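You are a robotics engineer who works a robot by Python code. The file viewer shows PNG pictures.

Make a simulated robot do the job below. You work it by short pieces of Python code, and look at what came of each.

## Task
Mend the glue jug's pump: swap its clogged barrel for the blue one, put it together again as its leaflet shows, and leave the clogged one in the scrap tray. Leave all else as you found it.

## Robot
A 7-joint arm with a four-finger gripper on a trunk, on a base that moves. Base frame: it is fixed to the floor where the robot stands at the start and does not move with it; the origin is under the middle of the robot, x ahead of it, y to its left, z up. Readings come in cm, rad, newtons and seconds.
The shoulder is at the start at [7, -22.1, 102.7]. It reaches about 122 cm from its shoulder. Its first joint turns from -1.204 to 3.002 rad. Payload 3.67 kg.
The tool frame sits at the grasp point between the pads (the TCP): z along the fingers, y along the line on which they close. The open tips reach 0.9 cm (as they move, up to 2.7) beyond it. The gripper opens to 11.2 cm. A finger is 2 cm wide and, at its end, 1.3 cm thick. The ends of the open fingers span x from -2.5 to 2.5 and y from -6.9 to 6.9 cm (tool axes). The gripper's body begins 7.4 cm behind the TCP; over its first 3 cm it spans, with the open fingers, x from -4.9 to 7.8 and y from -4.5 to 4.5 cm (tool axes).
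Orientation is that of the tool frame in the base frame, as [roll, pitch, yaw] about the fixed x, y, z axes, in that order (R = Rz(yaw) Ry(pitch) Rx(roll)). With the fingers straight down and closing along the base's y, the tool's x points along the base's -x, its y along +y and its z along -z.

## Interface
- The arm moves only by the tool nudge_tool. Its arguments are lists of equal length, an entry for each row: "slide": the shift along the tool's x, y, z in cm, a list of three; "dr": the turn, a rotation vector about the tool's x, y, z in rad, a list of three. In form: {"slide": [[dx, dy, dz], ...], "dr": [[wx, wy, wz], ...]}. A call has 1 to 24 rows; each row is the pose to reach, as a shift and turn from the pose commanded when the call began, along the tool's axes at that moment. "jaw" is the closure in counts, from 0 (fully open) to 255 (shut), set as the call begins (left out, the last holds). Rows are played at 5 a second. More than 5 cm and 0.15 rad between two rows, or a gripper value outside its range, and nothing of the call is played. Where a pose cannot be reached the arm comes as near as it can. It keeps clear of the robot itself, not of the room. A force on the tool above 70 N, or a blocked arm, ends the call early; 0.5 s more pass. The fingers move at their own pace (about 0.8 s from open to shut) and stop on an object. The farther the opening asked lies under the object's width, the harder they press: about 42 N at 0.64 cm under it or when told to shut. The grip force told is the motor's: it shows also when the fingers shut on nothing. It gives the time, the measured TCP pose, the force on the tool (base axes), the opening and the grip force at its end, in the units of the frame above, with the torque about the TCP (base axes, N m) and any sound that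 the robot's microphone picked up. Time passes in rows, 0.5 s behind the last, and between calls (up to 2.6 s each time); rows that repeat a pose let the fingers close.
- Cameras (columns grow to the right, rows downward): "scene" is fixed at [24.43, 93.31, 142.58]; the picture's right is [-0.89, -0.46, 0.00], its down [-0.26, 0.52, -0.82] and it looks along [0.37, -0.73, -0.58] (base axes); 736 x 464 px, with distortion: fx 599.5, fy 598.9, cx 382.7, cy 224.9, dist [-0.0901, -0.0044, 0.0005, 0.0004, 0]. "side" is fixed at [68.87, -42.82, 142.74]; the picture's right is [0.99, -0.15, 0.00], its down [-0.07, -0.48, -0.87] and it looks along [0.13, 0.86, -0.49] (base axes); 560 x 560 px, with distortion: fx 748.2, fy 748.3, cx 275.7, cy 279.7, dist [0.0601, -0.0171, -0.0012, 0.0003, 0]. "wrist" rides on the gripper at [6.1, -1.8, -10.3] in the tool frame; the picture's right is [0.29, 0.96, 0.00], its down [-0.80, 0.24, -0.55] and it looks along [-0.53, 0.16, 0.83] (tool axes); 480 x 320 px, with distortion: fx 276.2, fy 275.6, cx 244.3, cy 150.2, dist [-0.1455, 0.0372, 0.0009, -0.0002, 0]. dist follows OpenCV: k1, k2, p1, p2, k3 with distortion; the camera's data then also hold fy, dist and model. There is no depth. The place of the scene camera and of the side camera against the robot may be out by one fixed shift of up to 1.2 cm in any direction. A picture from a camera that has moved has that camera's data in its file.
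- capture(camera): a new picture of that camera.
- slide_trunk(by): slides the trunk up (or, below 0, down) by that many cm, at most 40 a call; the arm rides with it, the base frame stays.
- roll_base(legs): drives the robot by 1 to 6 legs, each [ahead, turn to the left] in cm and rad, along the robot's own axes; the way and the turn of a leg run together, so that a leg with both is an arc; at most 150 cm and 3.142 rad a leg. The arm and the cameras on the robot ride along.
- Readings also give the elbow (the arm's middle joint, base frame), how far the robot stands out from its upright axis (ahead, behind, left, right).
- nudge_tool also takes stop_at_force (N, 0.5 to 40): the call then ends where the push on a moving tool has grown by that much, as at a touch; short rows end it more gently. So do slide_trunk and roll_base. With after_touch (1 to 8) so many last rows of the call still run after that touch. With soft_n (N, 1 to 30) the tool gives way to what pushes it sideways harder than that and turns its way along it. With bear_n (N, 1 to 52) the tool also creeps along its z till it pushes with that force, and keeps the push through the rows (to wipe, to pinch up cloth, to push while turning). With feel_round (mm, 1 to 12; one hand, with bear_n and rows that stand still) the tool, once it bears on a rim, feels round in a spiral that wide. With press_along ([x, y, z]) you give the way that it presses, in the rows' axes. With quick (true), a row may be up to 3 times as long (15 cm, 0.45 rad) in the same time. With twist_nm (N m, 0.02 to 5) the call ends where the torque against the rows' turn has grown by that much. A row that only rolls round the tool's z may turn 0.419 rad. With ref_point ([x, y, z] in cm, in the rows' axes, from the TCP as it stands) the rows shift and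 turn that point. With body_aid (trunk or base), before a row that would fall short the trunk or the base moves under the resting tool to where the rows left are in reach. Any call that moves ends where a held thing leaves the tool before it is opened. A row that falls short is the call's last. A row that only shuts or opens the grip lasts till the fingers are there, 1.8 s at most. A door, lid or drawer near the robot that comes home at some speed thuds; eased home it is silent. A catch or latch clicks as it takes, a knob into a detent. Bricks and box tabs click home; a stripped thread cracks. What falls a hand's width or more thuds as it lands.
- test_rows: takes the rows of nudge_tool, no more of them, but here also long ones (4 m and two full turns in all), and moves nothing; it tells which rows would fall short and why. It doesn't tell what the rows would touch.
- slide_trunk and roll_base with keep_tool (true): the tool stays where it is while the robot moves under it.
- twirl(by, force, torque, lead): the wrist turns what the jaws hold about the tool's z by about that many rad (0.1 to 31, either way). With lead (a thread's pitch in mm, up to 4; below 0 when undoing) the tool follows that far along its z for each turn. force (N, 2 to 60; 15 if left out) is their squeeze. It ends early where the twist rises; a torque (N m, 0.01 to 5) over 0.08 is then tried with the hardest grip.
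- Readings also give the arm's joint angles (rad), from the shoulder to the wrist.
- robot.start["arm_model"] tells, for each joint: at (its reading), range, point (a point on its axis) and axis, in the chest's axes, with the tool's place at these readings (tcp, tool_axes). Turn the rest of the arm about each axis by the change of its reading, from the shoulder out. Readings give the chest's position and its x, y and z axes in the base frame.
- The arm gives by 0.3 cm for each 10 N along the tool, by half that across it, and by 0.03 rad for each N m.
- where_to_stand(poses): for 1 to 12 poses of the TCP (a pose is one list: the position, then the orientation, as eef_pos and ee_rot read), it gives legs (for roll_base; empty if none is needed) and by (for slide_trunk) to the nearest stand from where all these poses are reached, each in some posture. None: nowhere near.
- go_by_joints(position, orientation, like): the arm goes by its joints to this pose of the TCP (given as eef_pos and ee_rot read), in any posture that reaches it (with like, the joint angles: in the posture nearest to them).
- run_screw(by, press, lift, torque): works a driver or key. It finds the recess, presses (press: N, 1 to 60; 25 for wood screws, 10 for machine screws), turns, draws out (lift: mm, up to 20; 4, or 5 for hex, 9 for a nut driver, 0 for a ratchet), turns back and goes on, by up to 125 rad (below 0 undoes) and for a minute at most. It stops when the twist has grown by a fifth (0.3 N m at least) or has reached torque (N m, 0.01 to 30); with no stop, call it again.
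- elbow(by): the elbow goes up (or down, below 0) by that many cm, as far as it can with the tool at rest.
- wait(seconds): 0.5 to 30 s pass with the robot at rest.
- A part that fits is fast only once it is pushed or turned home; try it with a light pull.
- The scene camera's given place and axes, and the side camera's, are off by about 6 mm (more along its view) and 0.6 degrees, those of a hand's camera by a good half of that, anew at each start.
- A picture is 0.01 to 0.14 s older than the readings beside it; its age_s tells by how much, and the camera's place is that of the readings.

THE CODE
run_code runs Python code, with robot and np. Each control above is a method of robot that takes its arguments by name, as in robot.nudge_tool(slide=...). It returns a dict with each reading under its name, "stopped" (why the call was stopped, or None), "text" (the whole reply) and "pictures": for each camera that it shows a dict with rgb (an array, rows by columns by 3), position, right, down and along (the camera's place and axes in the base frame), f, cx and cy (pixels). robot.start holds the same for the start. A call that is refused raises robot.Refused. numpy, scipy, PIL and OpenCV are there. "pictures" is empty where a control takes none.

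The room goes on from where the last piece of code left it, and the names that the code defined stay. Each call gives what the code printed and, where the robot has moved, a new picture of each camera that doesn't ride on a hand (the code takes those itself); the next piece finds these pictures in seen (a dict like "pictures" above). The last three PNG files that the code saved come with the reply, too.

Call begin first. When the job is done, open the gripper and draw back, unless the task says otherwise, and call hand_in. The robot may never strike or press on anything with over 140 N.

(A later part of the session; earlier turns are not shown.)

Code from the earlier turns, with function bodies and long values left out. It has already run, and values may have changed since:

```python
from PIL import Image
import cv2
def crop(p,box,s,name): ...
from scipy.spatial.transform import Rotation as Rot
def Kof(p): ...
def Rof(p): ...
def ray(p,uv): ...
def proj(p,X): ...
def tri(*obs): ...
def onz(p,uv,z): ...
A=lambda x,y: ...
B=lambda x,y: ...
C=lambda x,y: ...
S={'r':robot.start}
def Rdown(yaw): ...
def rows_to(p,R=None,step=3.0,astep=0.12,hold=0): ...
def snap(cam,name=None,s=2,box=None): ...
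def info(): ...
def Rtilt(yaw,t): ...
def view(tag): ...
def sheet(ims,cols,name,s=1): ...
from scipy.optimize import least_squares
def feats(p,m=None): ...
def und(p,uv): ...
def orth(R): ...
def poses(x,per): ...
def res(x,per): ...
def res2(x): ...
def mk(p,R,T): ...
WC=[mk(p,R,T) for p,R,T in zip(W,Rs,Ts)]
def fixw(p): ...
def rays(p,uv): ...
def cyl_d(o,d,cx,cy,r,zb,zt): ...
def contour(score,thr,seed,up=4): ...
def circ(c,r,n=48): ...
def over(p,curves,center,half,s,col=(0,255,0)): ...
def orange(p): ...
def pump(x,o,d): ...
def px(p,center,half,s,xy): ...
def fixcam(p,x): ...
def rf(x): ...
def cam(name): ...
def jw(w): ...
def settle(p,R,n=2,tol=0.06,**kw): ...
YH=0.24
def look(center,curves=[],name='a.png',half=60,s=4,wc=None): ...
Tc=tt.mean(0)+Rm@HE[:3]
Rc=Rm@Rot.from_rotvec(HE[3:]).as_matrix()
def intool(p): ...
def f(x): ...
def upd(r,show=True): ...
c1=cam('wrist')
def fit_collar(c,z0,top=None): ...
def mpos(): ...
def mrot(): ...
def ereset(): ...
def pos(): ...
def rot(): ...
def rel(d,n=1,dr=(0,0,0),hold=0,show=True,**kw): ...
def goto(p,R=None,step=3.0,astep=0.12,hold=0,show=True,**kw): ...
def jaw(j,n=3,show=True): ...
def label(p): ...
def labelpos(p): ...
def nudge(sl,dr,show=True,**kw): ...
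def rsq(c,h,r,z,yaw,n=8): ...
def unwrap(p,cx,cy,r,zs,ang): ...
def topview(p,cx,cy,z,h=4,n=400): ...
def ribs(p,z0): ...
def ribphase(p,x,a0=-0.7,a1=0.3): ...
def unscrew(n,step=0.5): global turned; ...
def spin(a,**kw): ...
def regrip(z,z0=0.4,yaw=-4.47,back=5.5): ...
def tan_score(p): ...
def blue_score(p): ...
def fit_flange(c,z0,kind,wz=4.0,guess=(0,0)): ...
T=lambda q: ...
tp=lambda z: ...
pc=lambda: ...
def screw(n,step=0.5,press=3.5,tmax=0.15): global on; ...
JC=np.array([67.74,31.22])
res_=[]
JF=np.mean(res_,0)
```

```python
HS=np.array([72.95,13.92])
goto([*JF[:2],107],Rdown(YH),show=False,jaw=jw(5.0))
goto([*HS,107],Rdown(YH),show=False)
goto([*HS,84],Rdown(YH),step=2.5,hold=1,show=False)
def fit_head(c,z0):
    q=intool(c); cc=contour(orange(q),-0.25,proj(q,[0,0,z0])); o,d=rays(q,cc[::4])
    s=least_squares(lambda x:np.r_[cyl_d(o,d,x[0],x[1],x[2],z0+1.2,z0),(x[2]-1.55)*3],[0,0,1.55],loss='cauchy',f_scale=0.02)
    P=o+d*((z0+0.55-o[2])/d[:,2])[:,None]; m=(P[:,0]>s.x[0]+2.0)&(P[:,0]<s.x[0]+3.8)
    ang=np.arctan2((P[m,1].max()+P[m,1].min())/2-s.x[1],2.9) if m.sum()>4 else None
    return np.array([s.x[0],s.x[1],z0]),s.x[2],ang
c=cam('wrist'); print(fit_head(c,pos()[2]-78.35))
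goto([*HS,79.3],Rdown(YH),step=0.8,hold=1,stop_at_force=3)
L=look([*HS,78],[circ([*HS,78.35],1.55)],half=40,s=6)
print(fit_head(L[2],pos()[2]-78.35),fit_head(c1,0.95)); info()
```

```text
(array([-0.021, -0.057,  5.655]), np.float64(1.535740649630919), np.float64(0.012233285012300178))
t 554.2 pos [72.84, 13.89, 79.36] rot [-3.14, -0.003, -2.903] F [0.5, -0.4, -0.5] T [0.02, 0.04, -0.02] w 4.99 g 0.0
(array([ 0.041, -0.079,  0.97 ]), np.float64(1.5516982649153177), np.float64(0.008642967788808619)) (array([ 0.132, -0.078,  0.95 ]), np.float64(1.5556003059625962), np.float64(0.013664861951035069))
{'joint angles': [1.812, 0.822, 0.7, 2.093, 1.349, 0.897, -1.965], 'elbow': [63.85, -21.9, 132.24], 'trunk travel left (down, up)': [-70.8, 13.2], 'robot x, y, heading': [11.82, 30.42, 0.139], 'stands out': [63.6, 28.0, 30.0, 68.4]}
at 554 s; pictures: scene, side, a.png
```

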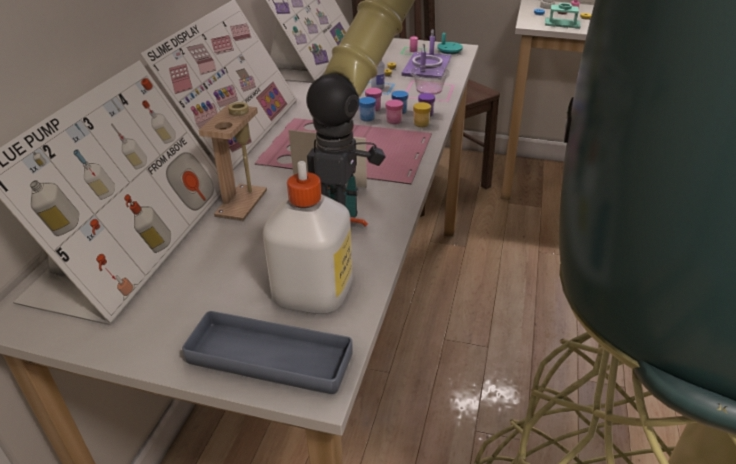

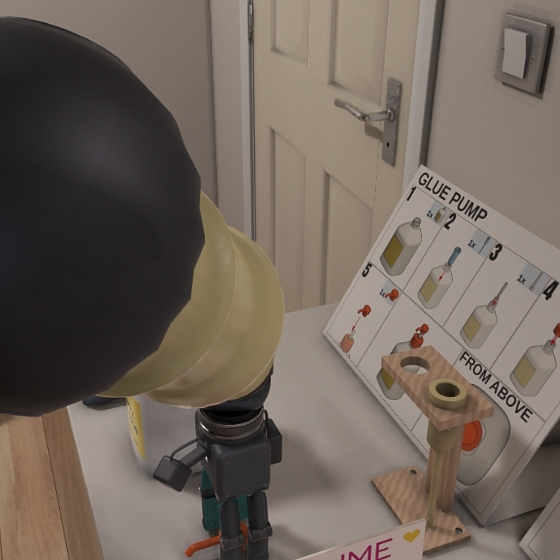

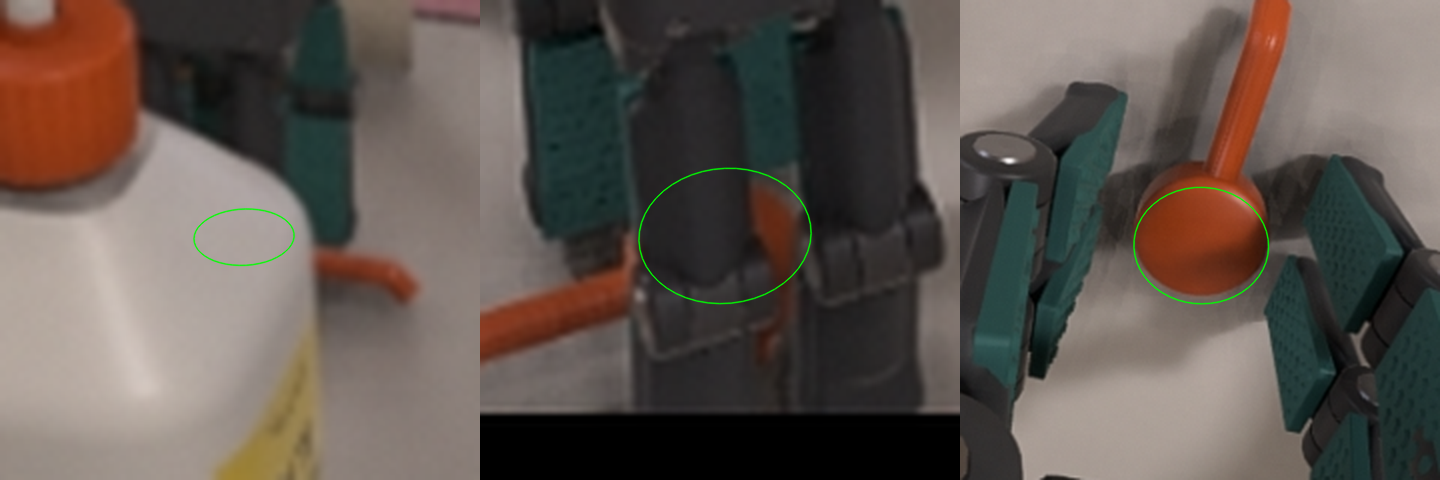

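```python
rel([0.0,-0.06,0.05],hold=1,show=False)
jaw(jw(2.2),6)
rel([0,0,-4],3,show=False)
goto([*HS,107],Rdown(YH),step=2.5,show=False)
upd(robot.elbow(by=18),False)
goto([*JF[:2],106.5],Rdown(YH),step=2,show=False)
goto([*JF[:2],105],Rdown(YH),hold=1,show=False)
goto([*JF[:2],104.3],Rdown(YH),hold=1,show=False)
goto([*JF[:2],103.7],Rdown(YH),hold=2); info()
L=look([*JF[:2],100],[circ([*JF[:2],96.6],2.34),circ([*JF[:2],99.6],0.6),circ(T([0,0,3.3]),1.05)],half=30,s=8)
print(fit_head(L[2],1.1))
q=intool(L[2]); z0=pos()[2]-96.58
Image.fromarray(over(q,[circ([0,0,z0+0.08],2.35),circ([0,0,z0+2.9],2.35),circ([0,0,1.1],1.55)],[0,0,4],75,6)).save('b.png')
```

```text
t 556.3 pos [72.84, 13.87, 79.4] rot [-3.141, -0.003, -2.905] F [0.2, 0.2, -0.6] T [0.02, 0.05, 0.01] w 2.95 g 39.9
   >> ['mean force: [-0.13, -0.04, 0.07]']
t 566.6 pos [67.79, 31.21, 103.7] rot [3.14, 0.001, -2.905] F [-0.9, -0.2, 0.3] T [0.0, 0.02, -0.02] w 2.95 g 40.8
   >> ['mean force: [-0.17, 0.39, 0.23]']
{'joint angles': [2.47, 0.241, 0.531, 2.234, 2.173, 0.614, -2.056], 'elbow': [57.49, 3.57, 163.96], 'trunk travel left (down, up)': [-70.8, 13.2], 'robot x, y, heading': [11.82, 30.42, 0.139], 'stands out': [61.3, 28.0, 30.0, 41.2]}
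(array([0.025, 0.014, 1.1  ]), np.float64(1.5728233730237007), np.float64(-0.1618102567627342))
at 567 s; pictures: scene, side, a.png, b.png
```

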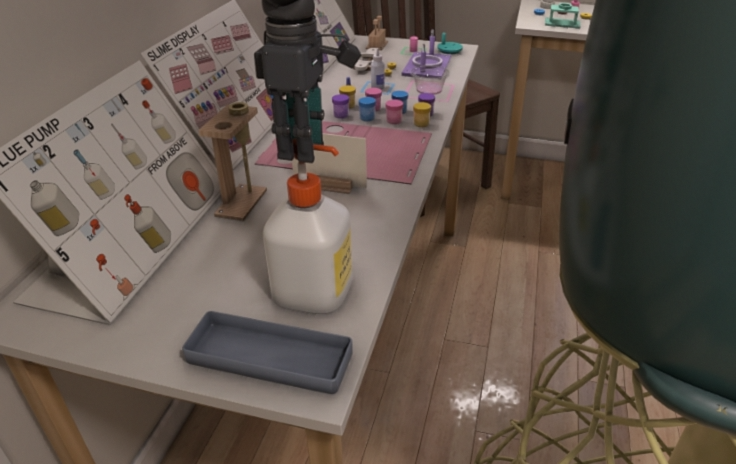

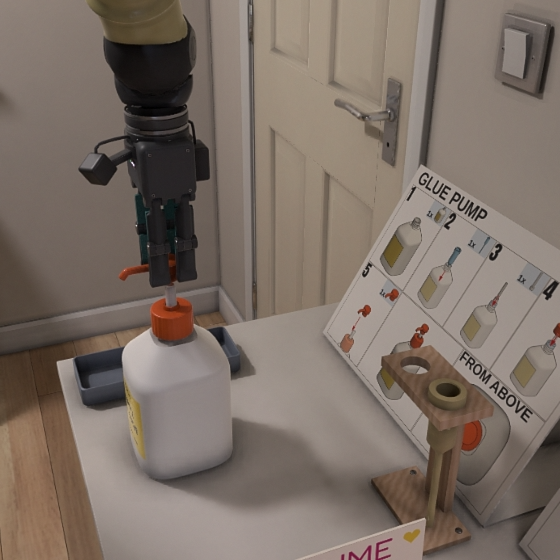

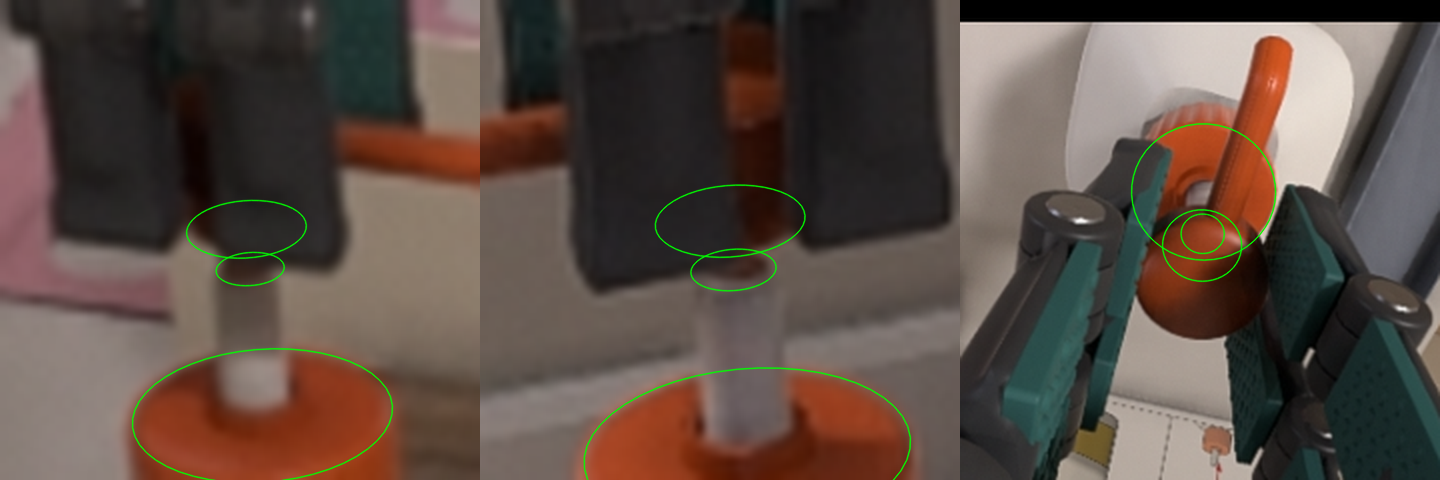

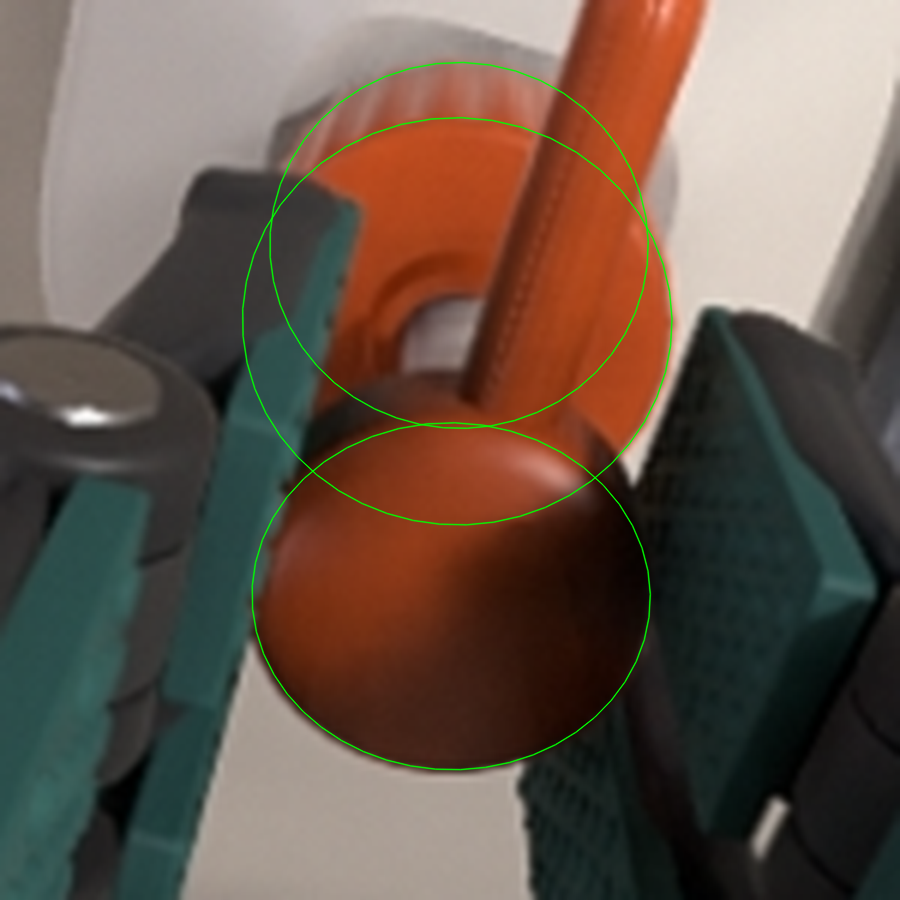

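```python
r=rel([-0.02,0.02,0.6],4,hold=1,stop_at_force=3)
for i in range(14):
    r=rel([0,0,0.15],1,hold=2)
    if r['contact_force'][2]>18: break
L=look([*JF[:2],100],[circ([*JF[:2],96.6],2.34)],half=40,s=6)
```

```text
t 567.7 pos [67.89, 31.2, 103.18] rot [3.14, 0.001, -2.906] F [-0.8, 0.9, -0.4] T [0.04, 0.0, 0.03] w 2.95 g 40.0
t 568.6 pos [67.78, 31.25, 102.95] rot [3.14, 0.001, -2.906] F [-0.1, 0.5, -0.1] T [0.0, 0.0, -0.02] w 2.95 g 40.5
   >> ['mean force: [0.05, 0.04, -0.31]']
t 569.2 pos [67.8, 31.32, 102.86] rot [3.14, 0.001, -2.906] F [-0.3, 0.0, -0.1] T [0.03, 0.01, -0.04] w 2.95 g 40.5
   >> ['mean force: [-0.35, 0.2, -0.26]']
t 569.9 pos [67.82, 31.32, 102.7] rot [3.14, 0.001, -2.906] F [0.2, -0.5, 1.0] T [0.0, -0.02, 0.01] w 2.95 g 41.0
   >> ['mean force: [-0.07, 0.52, 0.61]']
t 570.6 pos [67.67, 31.21, 102.62] rot [3.14, 0.001, -2.906] F [0.9, 0.8, 2.0] T [-0.02, 0.0, -0.03] w 2.92 g 40.3
   >> ['mean force: [0.1, -0.39, 2.91]']
t 571.3 pos [67.74, 31.23, 102.4] rot [3.14, 0.001, -2.906] F [0.9, 0.1, 2.7] T [-0.05, 0.02, -0.01] w 2.92 g 40.1
   >> ['mean force: [0.2, 0.17, 3.28]']
t 572.0 pos [67.75, 31.23, 102.35] rot [3.14, 0.002, -2.906] F [0.8, 0.4, 5.4] T [-0.03, 0.03, 0.0] w 2.92 g 40.5
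   >> ['mean force: [0.34, -0.02, 4.83]']
t 572.7 pos [67.77, 31.33, 102.27] rot [3.14, 0.002, -2.906] F [2.2, 1.2, 7.1] T [-0.01, -0.03, -0.01] w 2.92 g 39.5
   >> ['mean force: [0.21, 0.12, 6.95]']
t 573.4 pos [67.79, 31.31, 102.22] rot [3.14, 0.002, -2.906] F [0.0, -0.1, 9.2] T [0.03, 0.01, 0.05] w 2.92 g 41.0
   >> ['mean force: [0.74, 0.63, 9.25]']
t 574.3 pos [67.73, 31.31, 102.07] rot [3.14, 0.002, -2.906] F [0.8, 0.0, 8.5] T [0.01, 0.05, -0.03] w 2.92 g 40.0
   >> ['mean force: [0.43, 0.09, 9.52]']
t 575.2 pos [67.88, 31.36, 101.89] rot [3.14, 0.002, -2.906] F [0.5, 0.0, 7.8] T [-0.02, 0.02, -0.04] w 2.92 g 40.6
   >> ['mean force: [0.36, 0.44, 7.9]', 'heard: snap']
t 575.8 pos [67.67, 31.26, 101.85] rot [3.14, 0.002, -2.906] F [0.5, 0.0, 9.0] T [0.0, 0.03, -0.01] w 2.92 g 40.2
   >> ['mean force: [0.51, 0.19, 9.75]']
t 576.5 pos [67.67, 31.28, 101.83] rot [3.14, 0.002, -2.906] F [1.0, -0.1, 14.1] T [0.01, 0.02, 0.02] w 2.92 g 40.0
   >> ['mean force: [0.85, 0.03, 14.74]']
t 577.2 pos [67.67, 31.29, 101.82] rot [3.14, 0.002, -2.906] F [0.2, -0.8, 17.4] T [-0.06, 0.02, 0.04] w 2.92 g 40.1
   >> ['mean force: [0.24, -0.63, 17.01]']
t 577.9 pos [67.67, 31.31, 101.82] rot [3.14, 0.002, -2.907] F [0.4, -0.5, 19.0] T [-0.05, -0.03, 0.0] w 2.92 g 41.1
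   >> ['mean force: [0.44, -0.49, 19.7]']
at 578 s; pictures: scene, side, a.png
```

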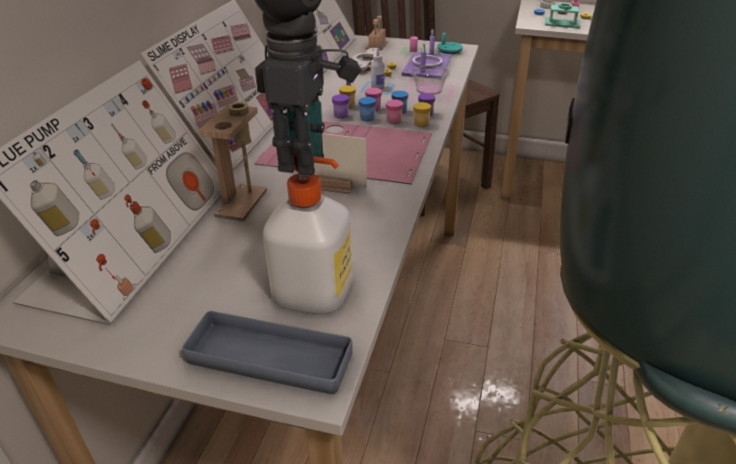

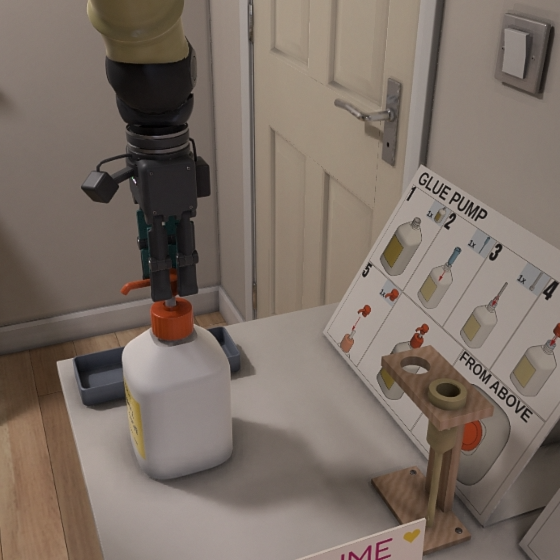

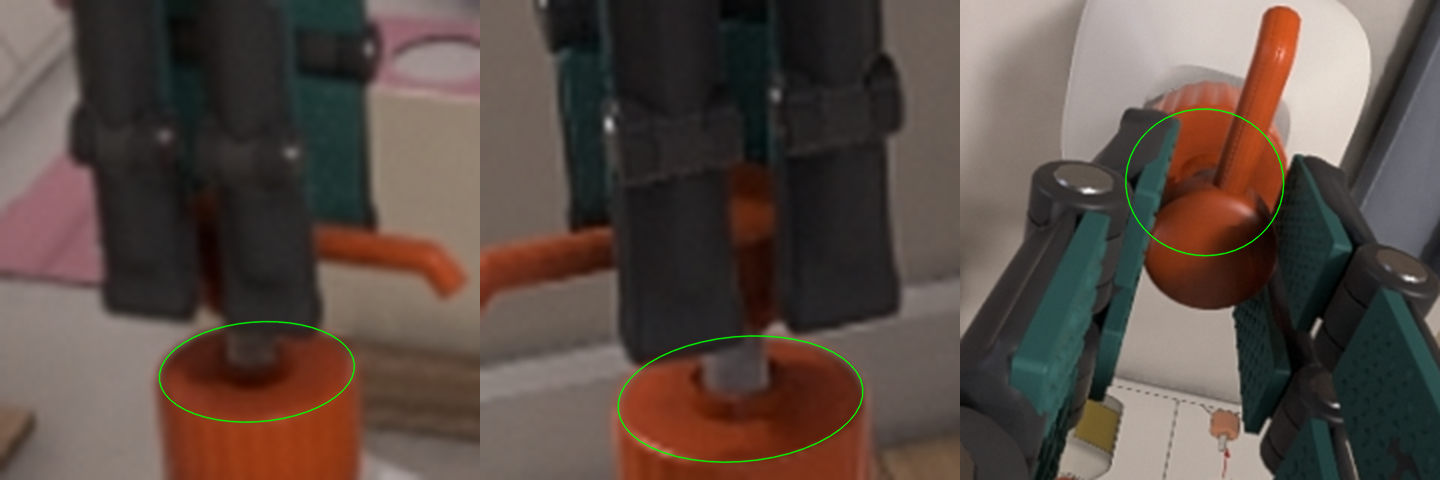

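```python
rel([0,0,-0.7],4,hold=1)
r=rel([0,0,-4.0],12,hold=1,stop_at_force=2.5)
if not r['stopped']: r=rel([0,0,-0.9],12,hold=1,stop_at_force=2.5)
up=cam('side')
r=rel([0,0,3.9],10,hold=1,stop_at_force=3)
r=rel([0,0,1.2],12,stop_at_force=4)
rel([0,0,0.2],2,hold=2); rel([0,0,-0.2],2,hold=1,show=False)
jaw(jw(3.6),3,False); jaw(jw(5.2),2,False)
rel([0,0,-7],5,hold=1)
L=look([*JF[:2],99],[circ([*JF[:2],96.6],2.34),circ([*JF[:2],101],1.55)],half=60,s=4)
Image.fromarray(over(up,[],[*JF[:2],101],70,4)).save('b.png')
```

```text
t 579.1 pos [67.66, 31.25, 101.83] rot [3.14, 0.0, -2.907] F [0.2, -0.8, 3.4] T [0.01, 0.03, 0.0] w 2.92 g 40.3
t 582.0 pos [67.78, 31.35, 105.61] rot [3.139, 0.0, -2.905] F [0.1, -0.9, -0.4] T [0.01, 0.01, -0.01] w 2.92 g 40.6
t 584.9 pos [67.75, 31.21, 106.42] rot [3.14, 0.0, -2.907] F [-0.5, 0.0, -1.5] T [0.0, 0.02, 0.04] w 2.92 g 40.7
   >> ["stopped in row 12: the force on the tool changed by as much as was asked; the commanded pose now lies on the row's line, as far along as the tool got"]
t 587.4 pos [67.83, 31.26, 102.45] rot [3.139, 0.0, -2.907] F [0.3, -0.1, -0.3] T [0.01, 0.0, 0.01] w 2.92 g 40.8
t 589.8 pos [67.88, 31.34, 101.72] rot [3.139, 0.0, -2.907] F [-0.1, 0.2, 1.0] T [0.04, -0.02, -0.01] w 2.92 g 41.0
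   >> ["stopped in row 10: the force on the tool changed by as much as was asked; the commanded pose now lies on the row's line, as far along as the tool got"]
t 590.7 pos [67.83, 31.3, 101.8] rot [-3.141, 0.001, -2.907] F [0.6, -1.0, 5.8] T [-0.06, 0.04, 0.0] w 2.92 g 40.0
   >> ['mean force: [0.65, -0.42, 5.97]']
t 594.9 pos [67.66, 31.31, 108.76] rot [-3.137, 0.002, -2.898] F [-0.1, 0.9, -0.1] T [-0.02, 0.05, -0.01] w 5.18 g 0.1
at 595 s; pictures: scene, side, a.png, b.png
```

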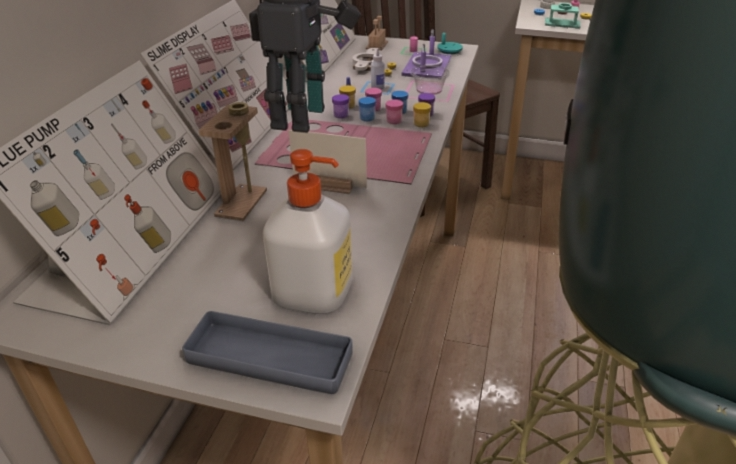

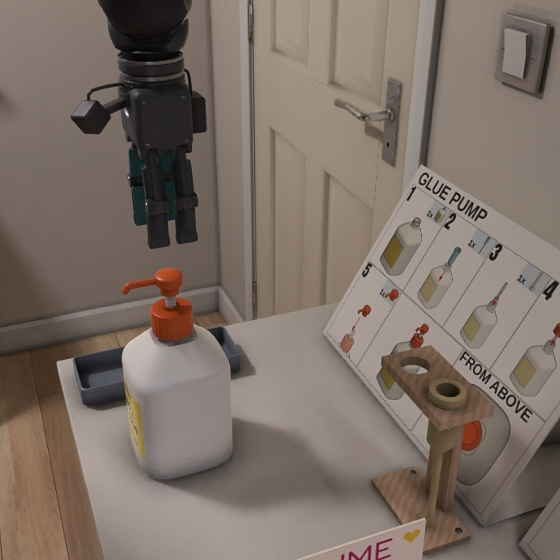

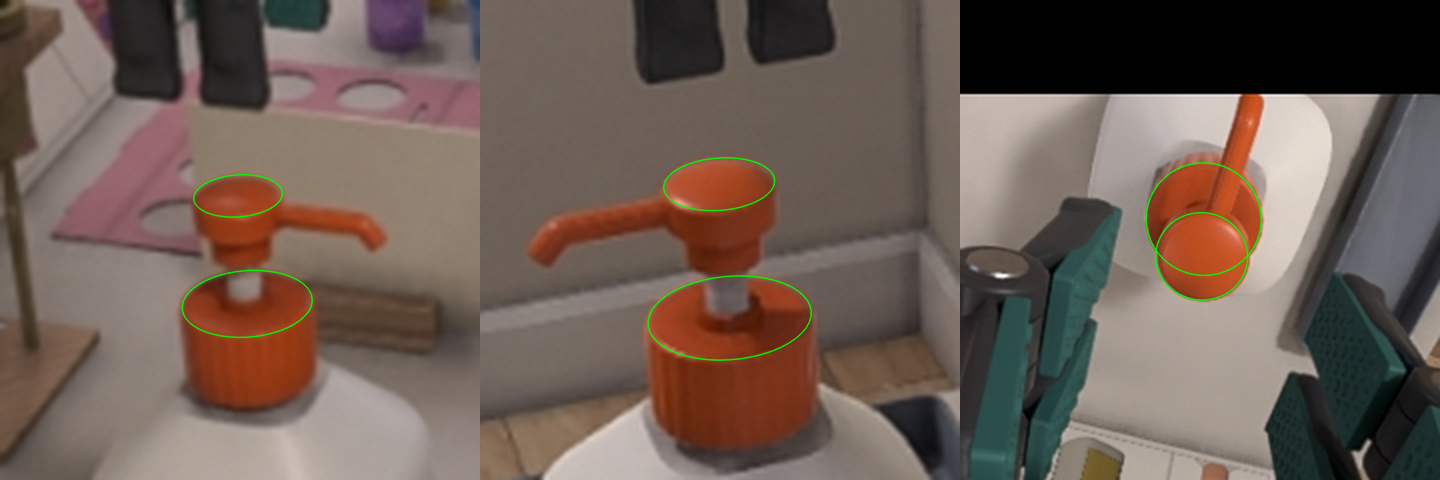

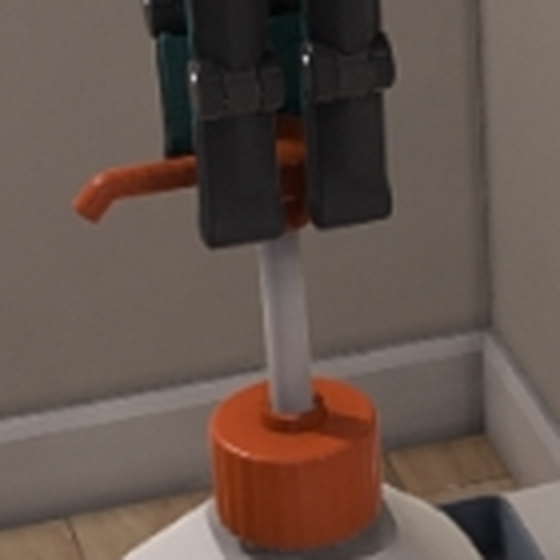

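```python
def rrect(c,hx,hy,r,z,yaw,n=6):
    pts=[]
    for k,(sx,sy) in enumerate([(1,1),(-1,1),(-1,-1),(1,-1)]):
        for t in np.linspace(0,np.pi/2,n): pts.append([sx*(hx-r)+r*np.cos(t+k*np.pi/2),sy*(hy-r)+r*np.sin(t+k*np.pi/2)])
    pts=np.array(pts+[pts[0]])@Rot.from_euler('z',yaw).as_matrix()[:2,:2].T+c
    return np.c_[pts,np.full(len(pts),z)]
goto([64,46,109],Rdown(0.23),hold=1,show=False); t1=cam('wrist')
goto([60,46,104],Rdown(0.23),hold=1,show=False); t2=cam('wrist'); info()
a=cam('scene')
def dark(p): return -p['rgb'].astype(float)[...,0]
obs=[]
for p in (t2,WC[12],WC[6],a):
    cc=contour(dark(p),-120,proj(p,[65,47,77])); obs.append(rays(p,cc[::8]))
def sdf(P,x,hx,hy):
    q=(P-x[:2])@Rot.from_euler('z',x[2]).as_matrix()[:2,:2]; d=np.abs(q)-[hx-x[6],hy-x[6]]
    return np.linalg.norm(np.maximum(d,0),axis=1)+np.minimum(d.max(1),0)-x[6]
def ft(x):
    out=[]
    for o,d in obs:
        out.append(np.min([sdf((o+d*((z-o[2])/d[:,2])[:,None])[:,:2],x,x[3],x[4]) for z in np.linspace(76.1,x[5],6)],0))
    return np.concatenate(out)
s=least_squares(ft,[65,47.2,0.23,11.6,4.3,79,1.0],loss='cauchy',f_scale=0.05); TR=s.x; print(TR,np.median(abs(s.fun)))
cv=[rrect(TR[:2],TR[3],TR[4],TR[6],TR[5],TR[2]),rrect(TR[:2],TR[3]-.3,TR[4]-.3,0.7,76.3,TR[2])]
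sheet([over(p,cv,[65,47,78],120,3) for p in (t2,a)],2,'a.png')
```

```text
{'joint angles': [2.475, -0.03, 0.744, 2.185, 2.311, 0.579, -1.859], 'elbow': [55.39, 17.99, 165.11], 'trunk travel left (down, up)': [-70.7, 13.3], 'robot x, y, heading': [11.82, 30.42, 0.139], 'stands out': [54.8, 28.0, 30.0, 30.0]}
[65.515 46.893  0.233 11.771  4.797 78.212  0.96 ] 22.38233057795557
at 598 s; pictures: scene, side, a.png
```

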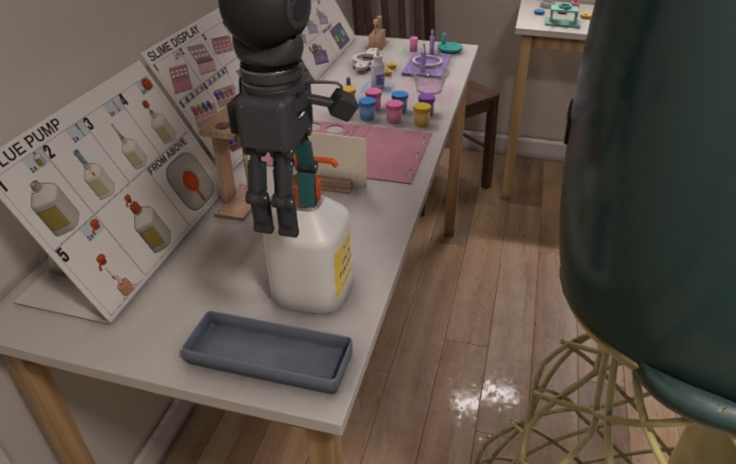

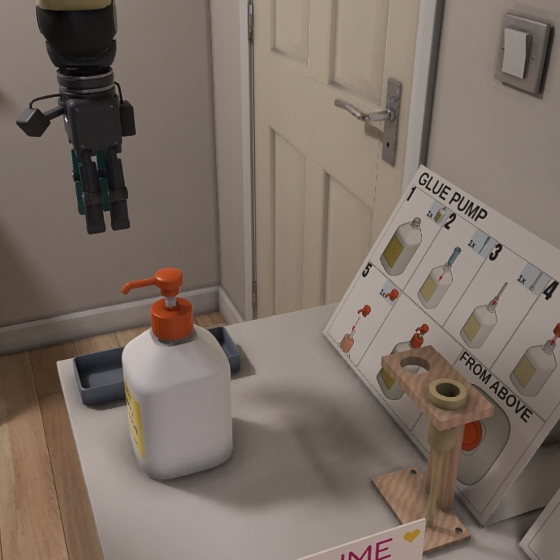

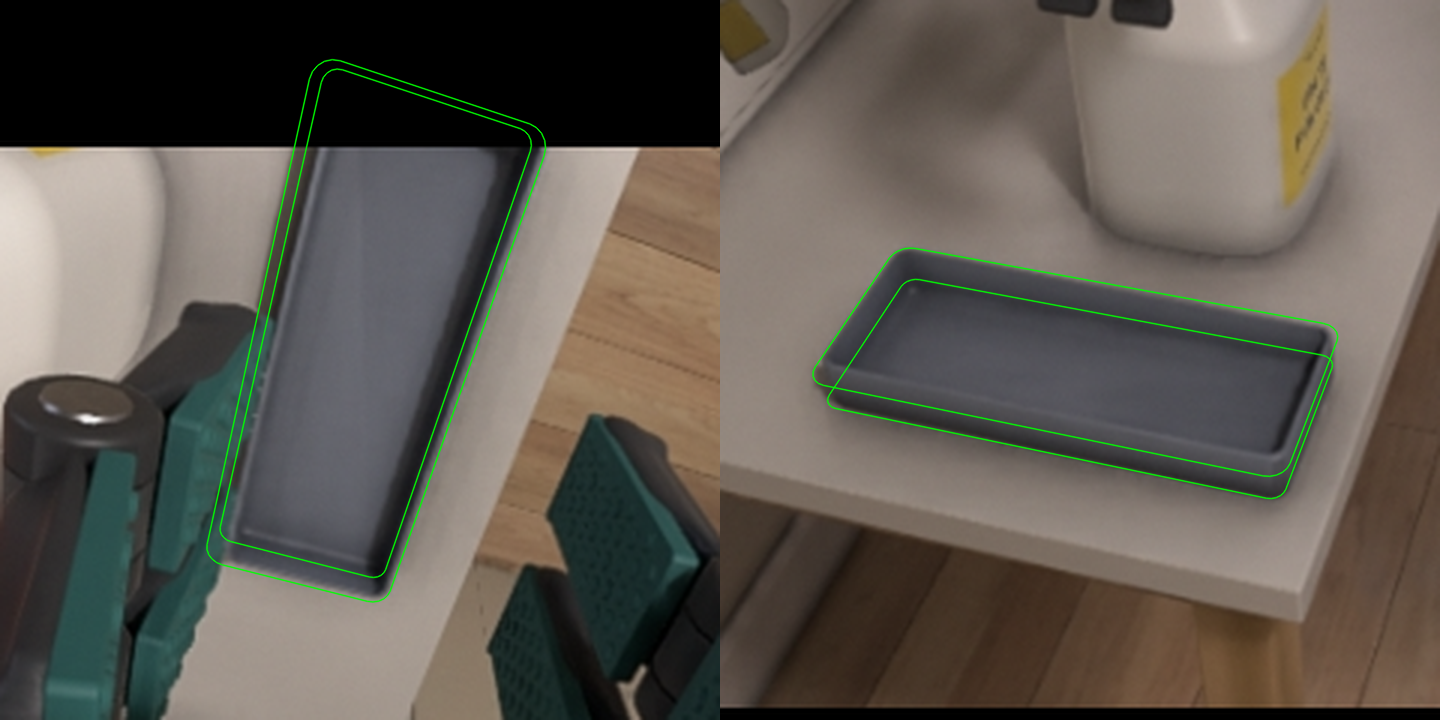

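```python
TC=np.array([65.15,47.2]); TY=0.232
cv=[rrect(TC,11.6,4.35,0.9,79.0,TY),rrect(TC,11.35,4.1,0.7,76.3,TY)]
sheet([over(p,cv,[65,47,78],120,3) for p in (t2,a,WC[12],cam('side'))],2,'a.png')
```

```text
at 598 s; pictures: a.png
```

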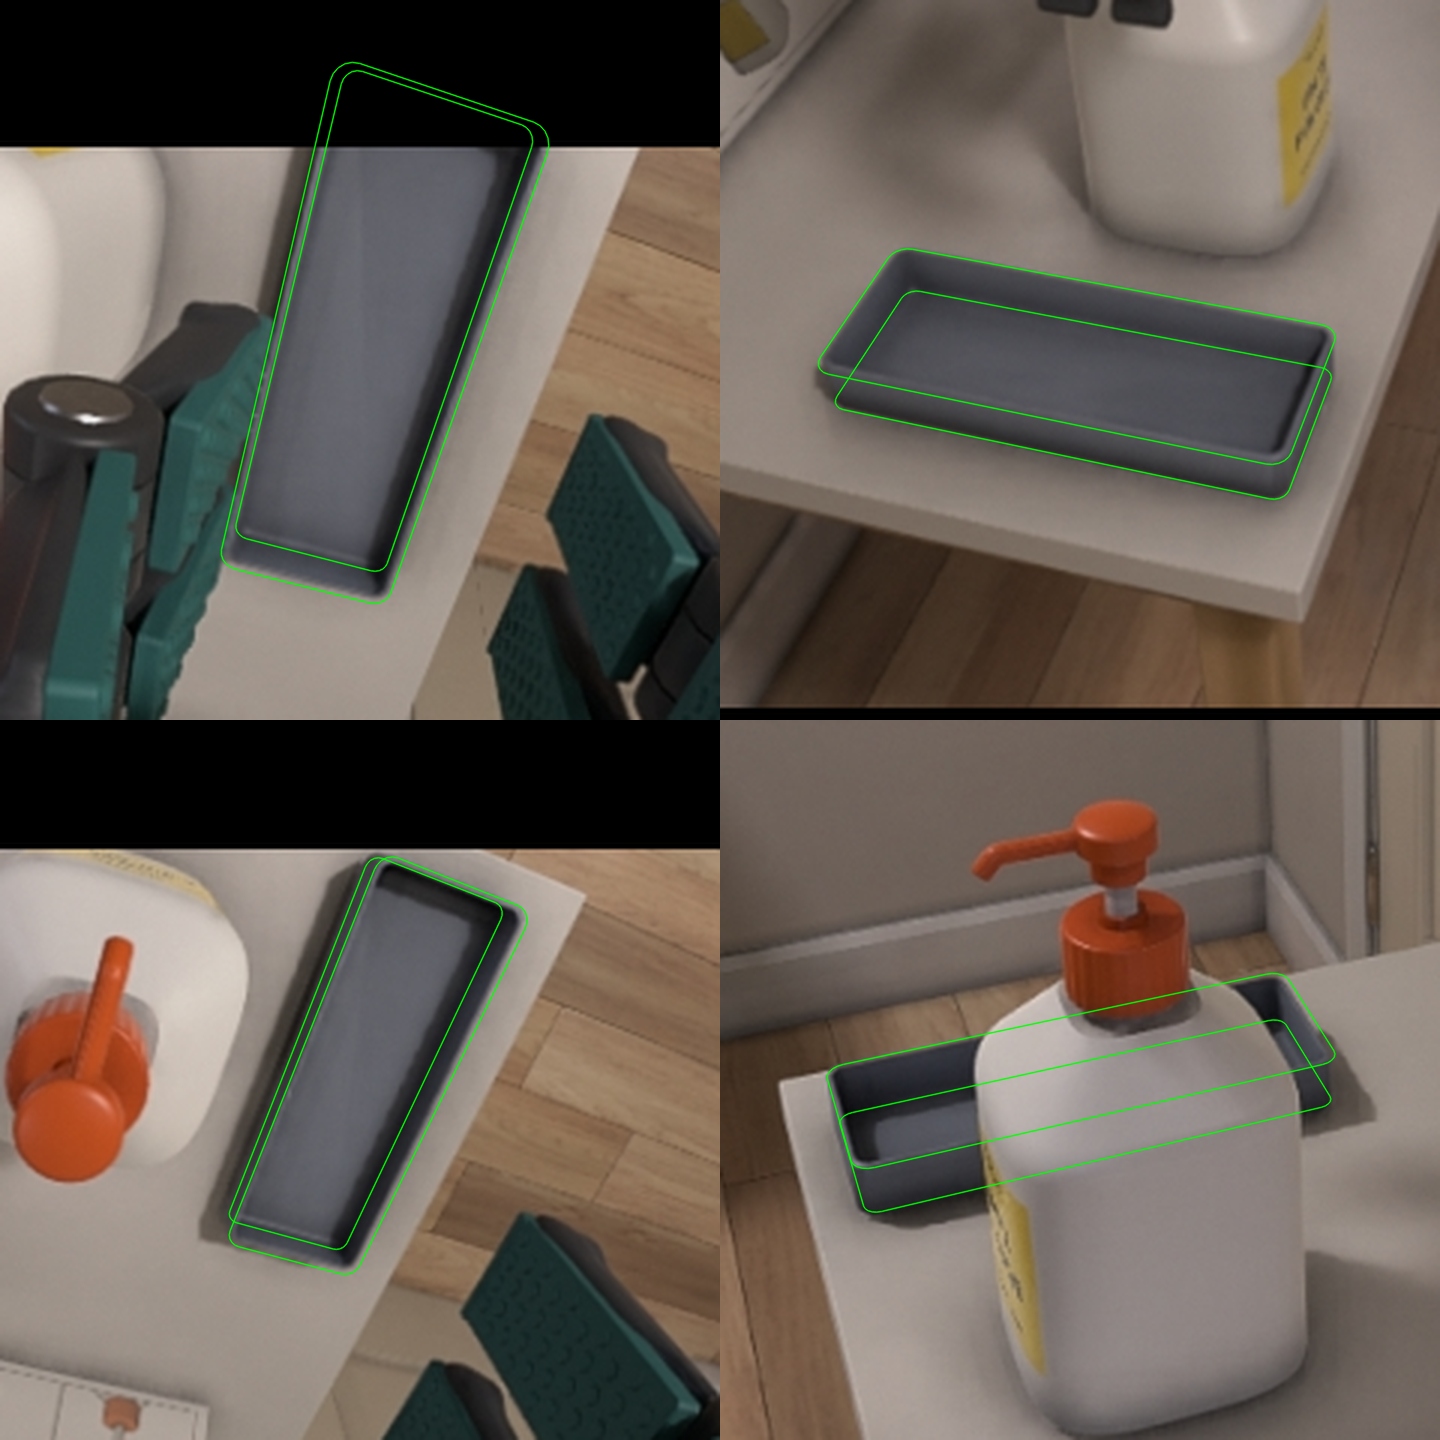

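```python
def Rside(yaw,al): return Rot.from_euler('z',yaw).as_matrix()@Rot.from_euler('y',-al).as_matrix()@np.diag([1.,-1,-1])
YG=0.05; AL=np.radians(83)
goto([64,44,112],Rdown(-0.8),show=False)
goto([80,24,113],Rdown(-2.0),show=False)
goto([85,13,113],Rdown(YG-np.pi),hold=1); info()
G=np.array([94.5,12.8,95.3]); gt=np.array([-2.0,0,1.6])
Rg=Rside(YG,AL); pg=G-Rg@gt; print(pg)
def test(poses):
    sl=[(rot().T@(np.array(p)-pos())).tolist() for p,R in poses]; dr=[Rot.from_matrix(rot().T@R).as_rotvec().tolist() for p,R in poses]
    print(robot.test_rows(slide=sl,dr=dr)['text'])
test([([86,12.4,110],Rside(YG,AL/2)),([86,12.4,106],Rg),(pg-[5,0.25,-1],Rg),(pg,Rg),(pg+[0,0,22],Rg)])
```

```text
t 605.3 pos [84.99, 13.04, 113.14] rot [3.137, 0.0, 0.05] F [0.4, 0.7, 0.7] T [-0.02, -0.01, 0.03] w 5.18 g 0.1
{'joint angles': [2.597, 0.401, 0.229, 1.918, 2.498, 0.836, 0.553], 'elbow': [52.63, -5.99, 165.18], 'trunk travel left (down, up)': [-70.7, 13.3], 'robot x, y, heading': [11.82, 30.42, 0.139], 'stands out': [78.5, 28.0, 30.0, 50.3]}
[93.157 12.733 97.48 ]
every row is in reach
at 605 s; pictures: scene, side
```

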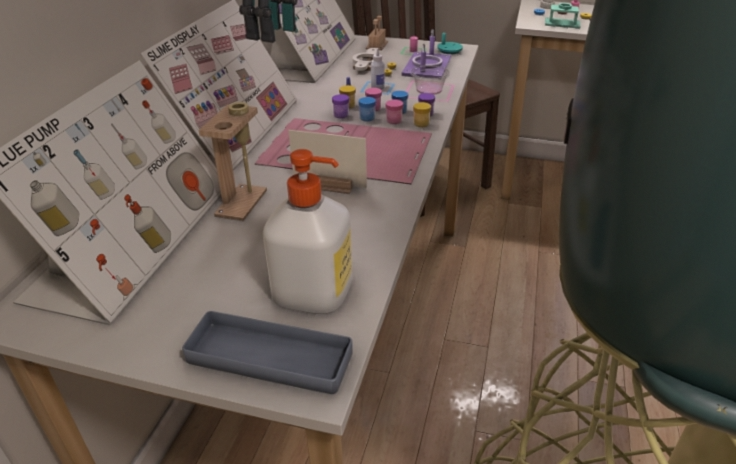

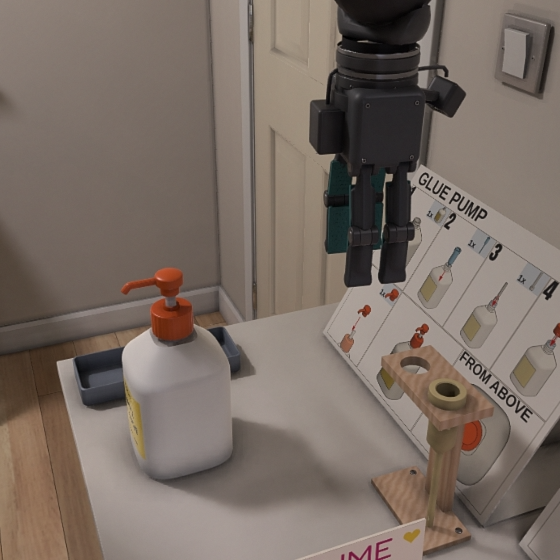

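```python
for al,p in ((0.4,[86,12.6,112]),(0.8,[87,12.5,110]),(1.15,[88,12.5,107]),(AL,[88,12.5,104])):
    r=goto(p,Rside(YG,al),astep=0.07,hold=1); print(S['r']['joint angles'],S['r']['elbow'])
    if r['stopped']: break
```

```text
t 607.2 pos [86.02, 12.61, 112.01] rot [-3.141, -0.402, 0.052] F [0.2, -1.3, 0.6] T [0.01, 0.02, -0.02] w 5.18 g 0.0
[2.69, 0.202, 0.031, 2.117, 2.257, 0.248, 0.817] [48.88, 2.43, 170.11]
t 610.1 pos [86.99, 12.56, 110.08] rot [3.139, -0.798, 0.052] F [-0.9, -0.3, -0.5] T [-0.01, 0.01, 0.03] w 5.18 g 0.0
[2.571, 0.599, 0.265, 2.271, 0.721, 0.693, 2.053] [52.61, -15.38, 160.44]
t 612.1 pos [87.93, 12.38, 107.03] rot [-3.137, -1.153, 0.043] F [-0.8, 0.0, -1.1] T [0.0, -0.02, 0.07] w 5.18 g 0.1
[2.33, 0.749, 0.37, 2.327, 0.169, 1.105, 2.281] [57.67, -20.83, 150.35]
t 613.6 pos [87.89, 12.58, 104.03] rot [-3.13, -1.451, 0.04] F [0.4, 0.4, -0.5] T [-0.03, 0.01, -0.01] w 5.18 g 0.1
[2.107, 0.749, 0.391, 2.297, -0.209, 1.438, 2.403] [61.93, -20.1, 143.06]
at 614 s; pictures: scene, side
```

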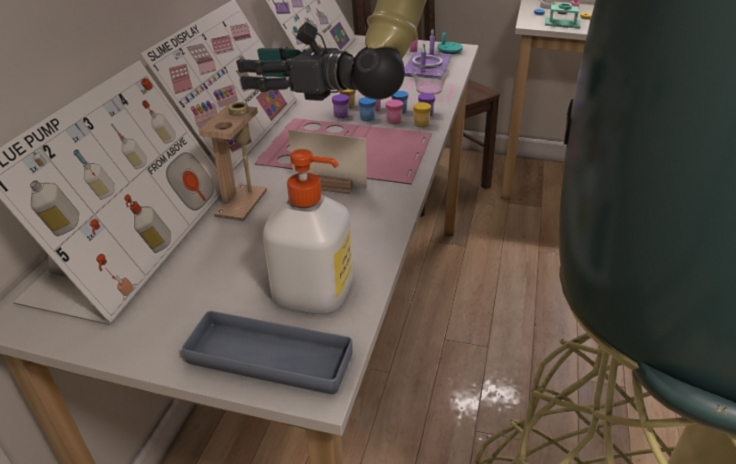

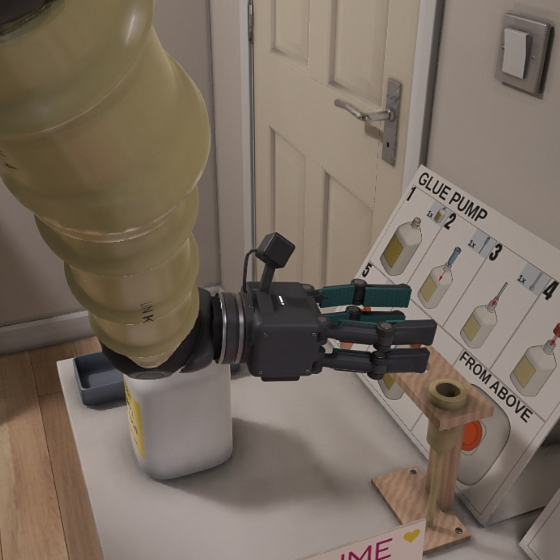

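```python
goto(pg+[0,0,5],Rg,step=1.5,show=False)
goto(pg+[0,0,2.2],Rg,step=1.0,hold=1,show=False,stop_at_force=3)
goto(pg+[0,0,1.0],Rg,step=0.4,hold=1,stop_at_force=3); info()
L=look(G,[circ([94.5,12.8,95.75],1.83),T([[-2.5,y,z] for y,z in ((-2.6,-1),(-2.6,2.55),(2.6,2.55),(2.6,-1))])],half=60,s=4)
Image.fromarray(over(L[2],[circ([94.5,12.8,95.75],1.83),T([[-2.5,0,0],[-2.5,0,3]])],G,70,6)).save('b.png')
```

```text
t 617.6 pos [93.19, 12.7, 98.49] rot [-3.13, -1.452, 0.038] F [-0.1, -0.4, -0.5] T [0.02, -0.01, 0.01] w 5.18 g 0.1
{'joint angles': [1.983, 0.691, 0.417, 2.133, -0.239, 1.395, 2.47], 'elbow': [65.12, -17.25, 139.36], 'trunk travel left (down, up)': [-70.7, 13.3], 'robot x, y, heading': [11.82, 30.42, 0.139], 'stands out': [80.9, 28.0, 30.0, 63.8]}
at 618 s; pictures: scene, side, a.png, b.png
```

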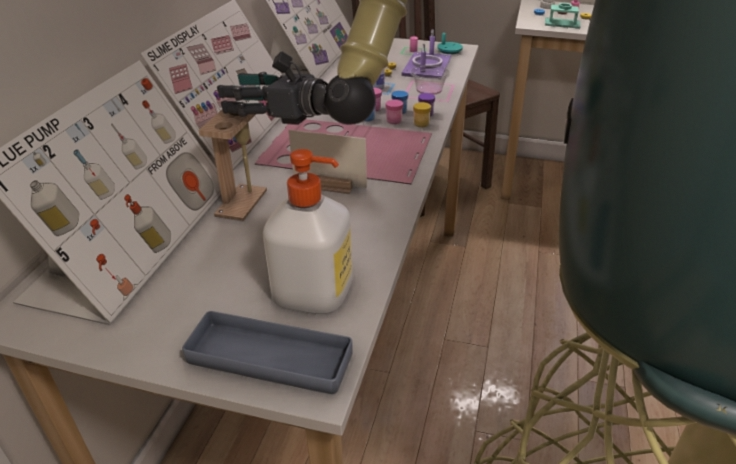

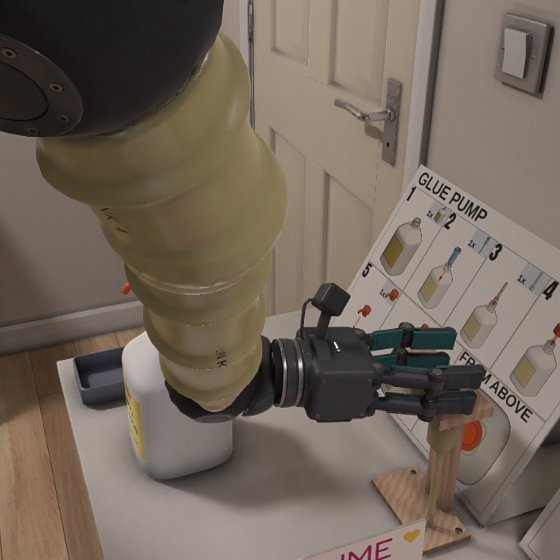

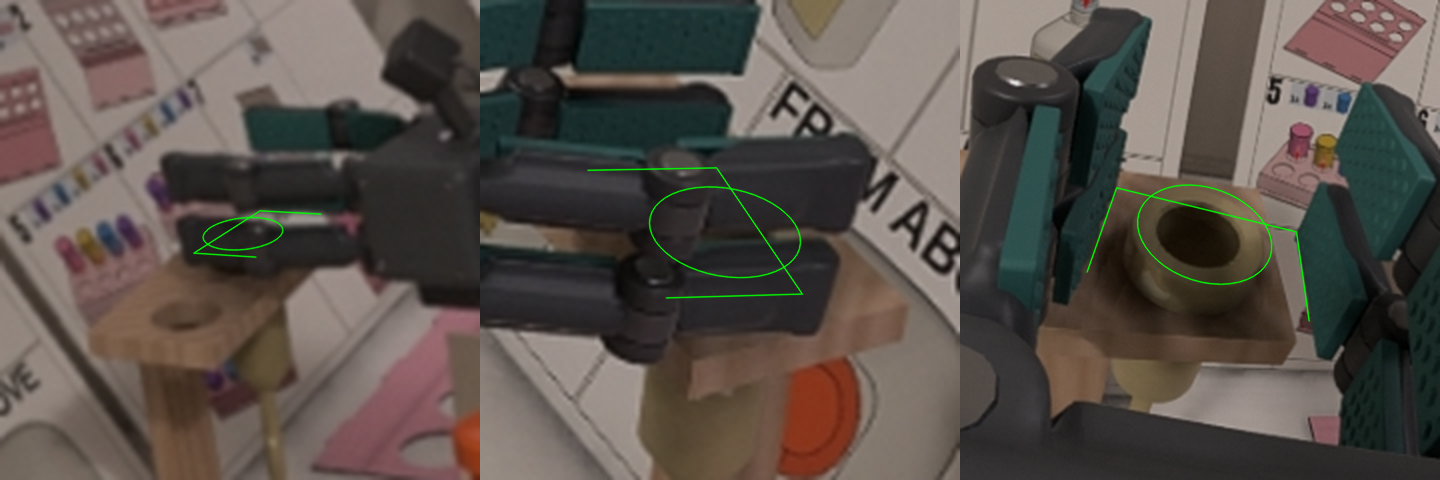

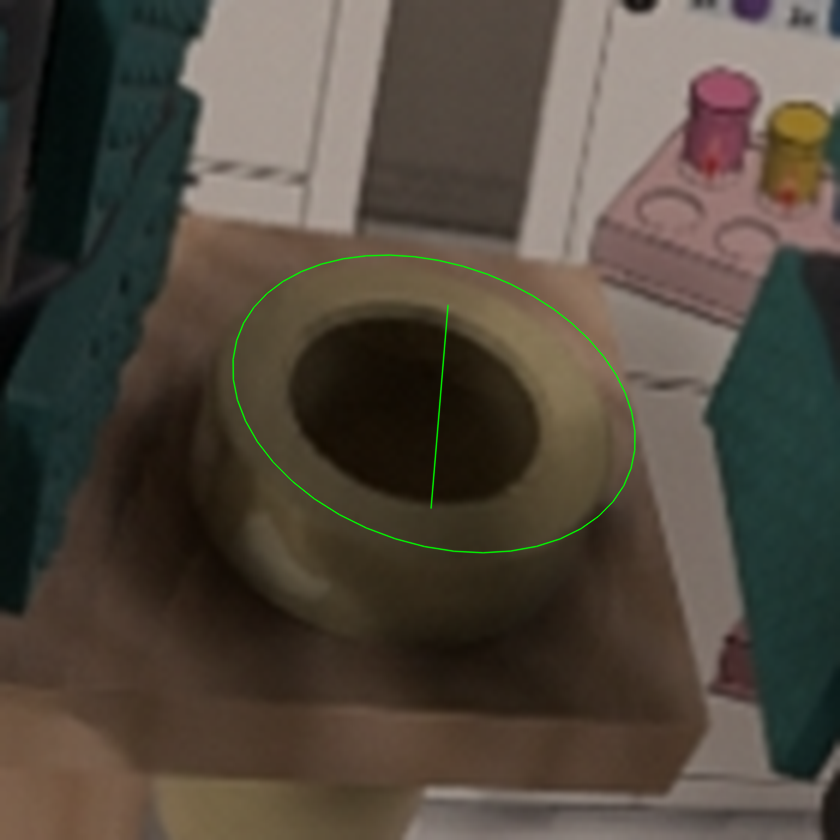

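```python
def wmove(d,n=1,**kw): return rel(rot().T@np.array(d,float),n,**kw)
wmove([0,0.17,-0.4],2,hold=1,show=False)
r=wmove([0,0,-1.0],10,stop_at_force=2)
wmove([0,0,0.15],1,hold=2)
jaw(jw(2.8),6)
gp,gR=pos(),rot()
c=cam('wrist')
r=wmove([0,0,1.2],6,hold=1,stop_at_force=4)
L=look(G,[circ([94.5,12.9,96.95],1.83)],half=60,s=4)
```

```text
t 620.7 pos [93.22, 12.68, 97.37] rot [-3.133, -1.452, 0.04] F [-0.2, -0.5, 0.8] T [0.0, -0.07, 0.01] w 5.22 g 0.8
   >> ["stopped in row 9: the force on the tool changed by as much as was asked; the commanded pose now lies on the row's line, as far along as the tool got"]
t 621.4 pos [93.1, 12.74, 97.52] rot [-3.129, -1.45, 0.04] F [0.3, -0.2, 0.2] T [-0.01, -0.02, 0.0] w 5.16 g 0.0
   >> ['mean force: [0.1, -0.12, 0.05]']
t 623.2 pos [93.08, 12.75, 97.52] rot [3.137, -1.443, 0.057] F [0.4, -0.6, 0.4] T [0.03, 0.0, 0.02] w 3.64 g 41.1
   >> ['mean force: [0.1, -0.2, 0.59]']
t 624.8 pos [93.16, 12.79, 98.59] rot [3.134, -1.441, 0.056] F [0.4, 0.4, -1.4] T [0.04, 0.03, 0.01] w 3.64 g 41.6
at 625 s; pictures: scene, side, a.png
```

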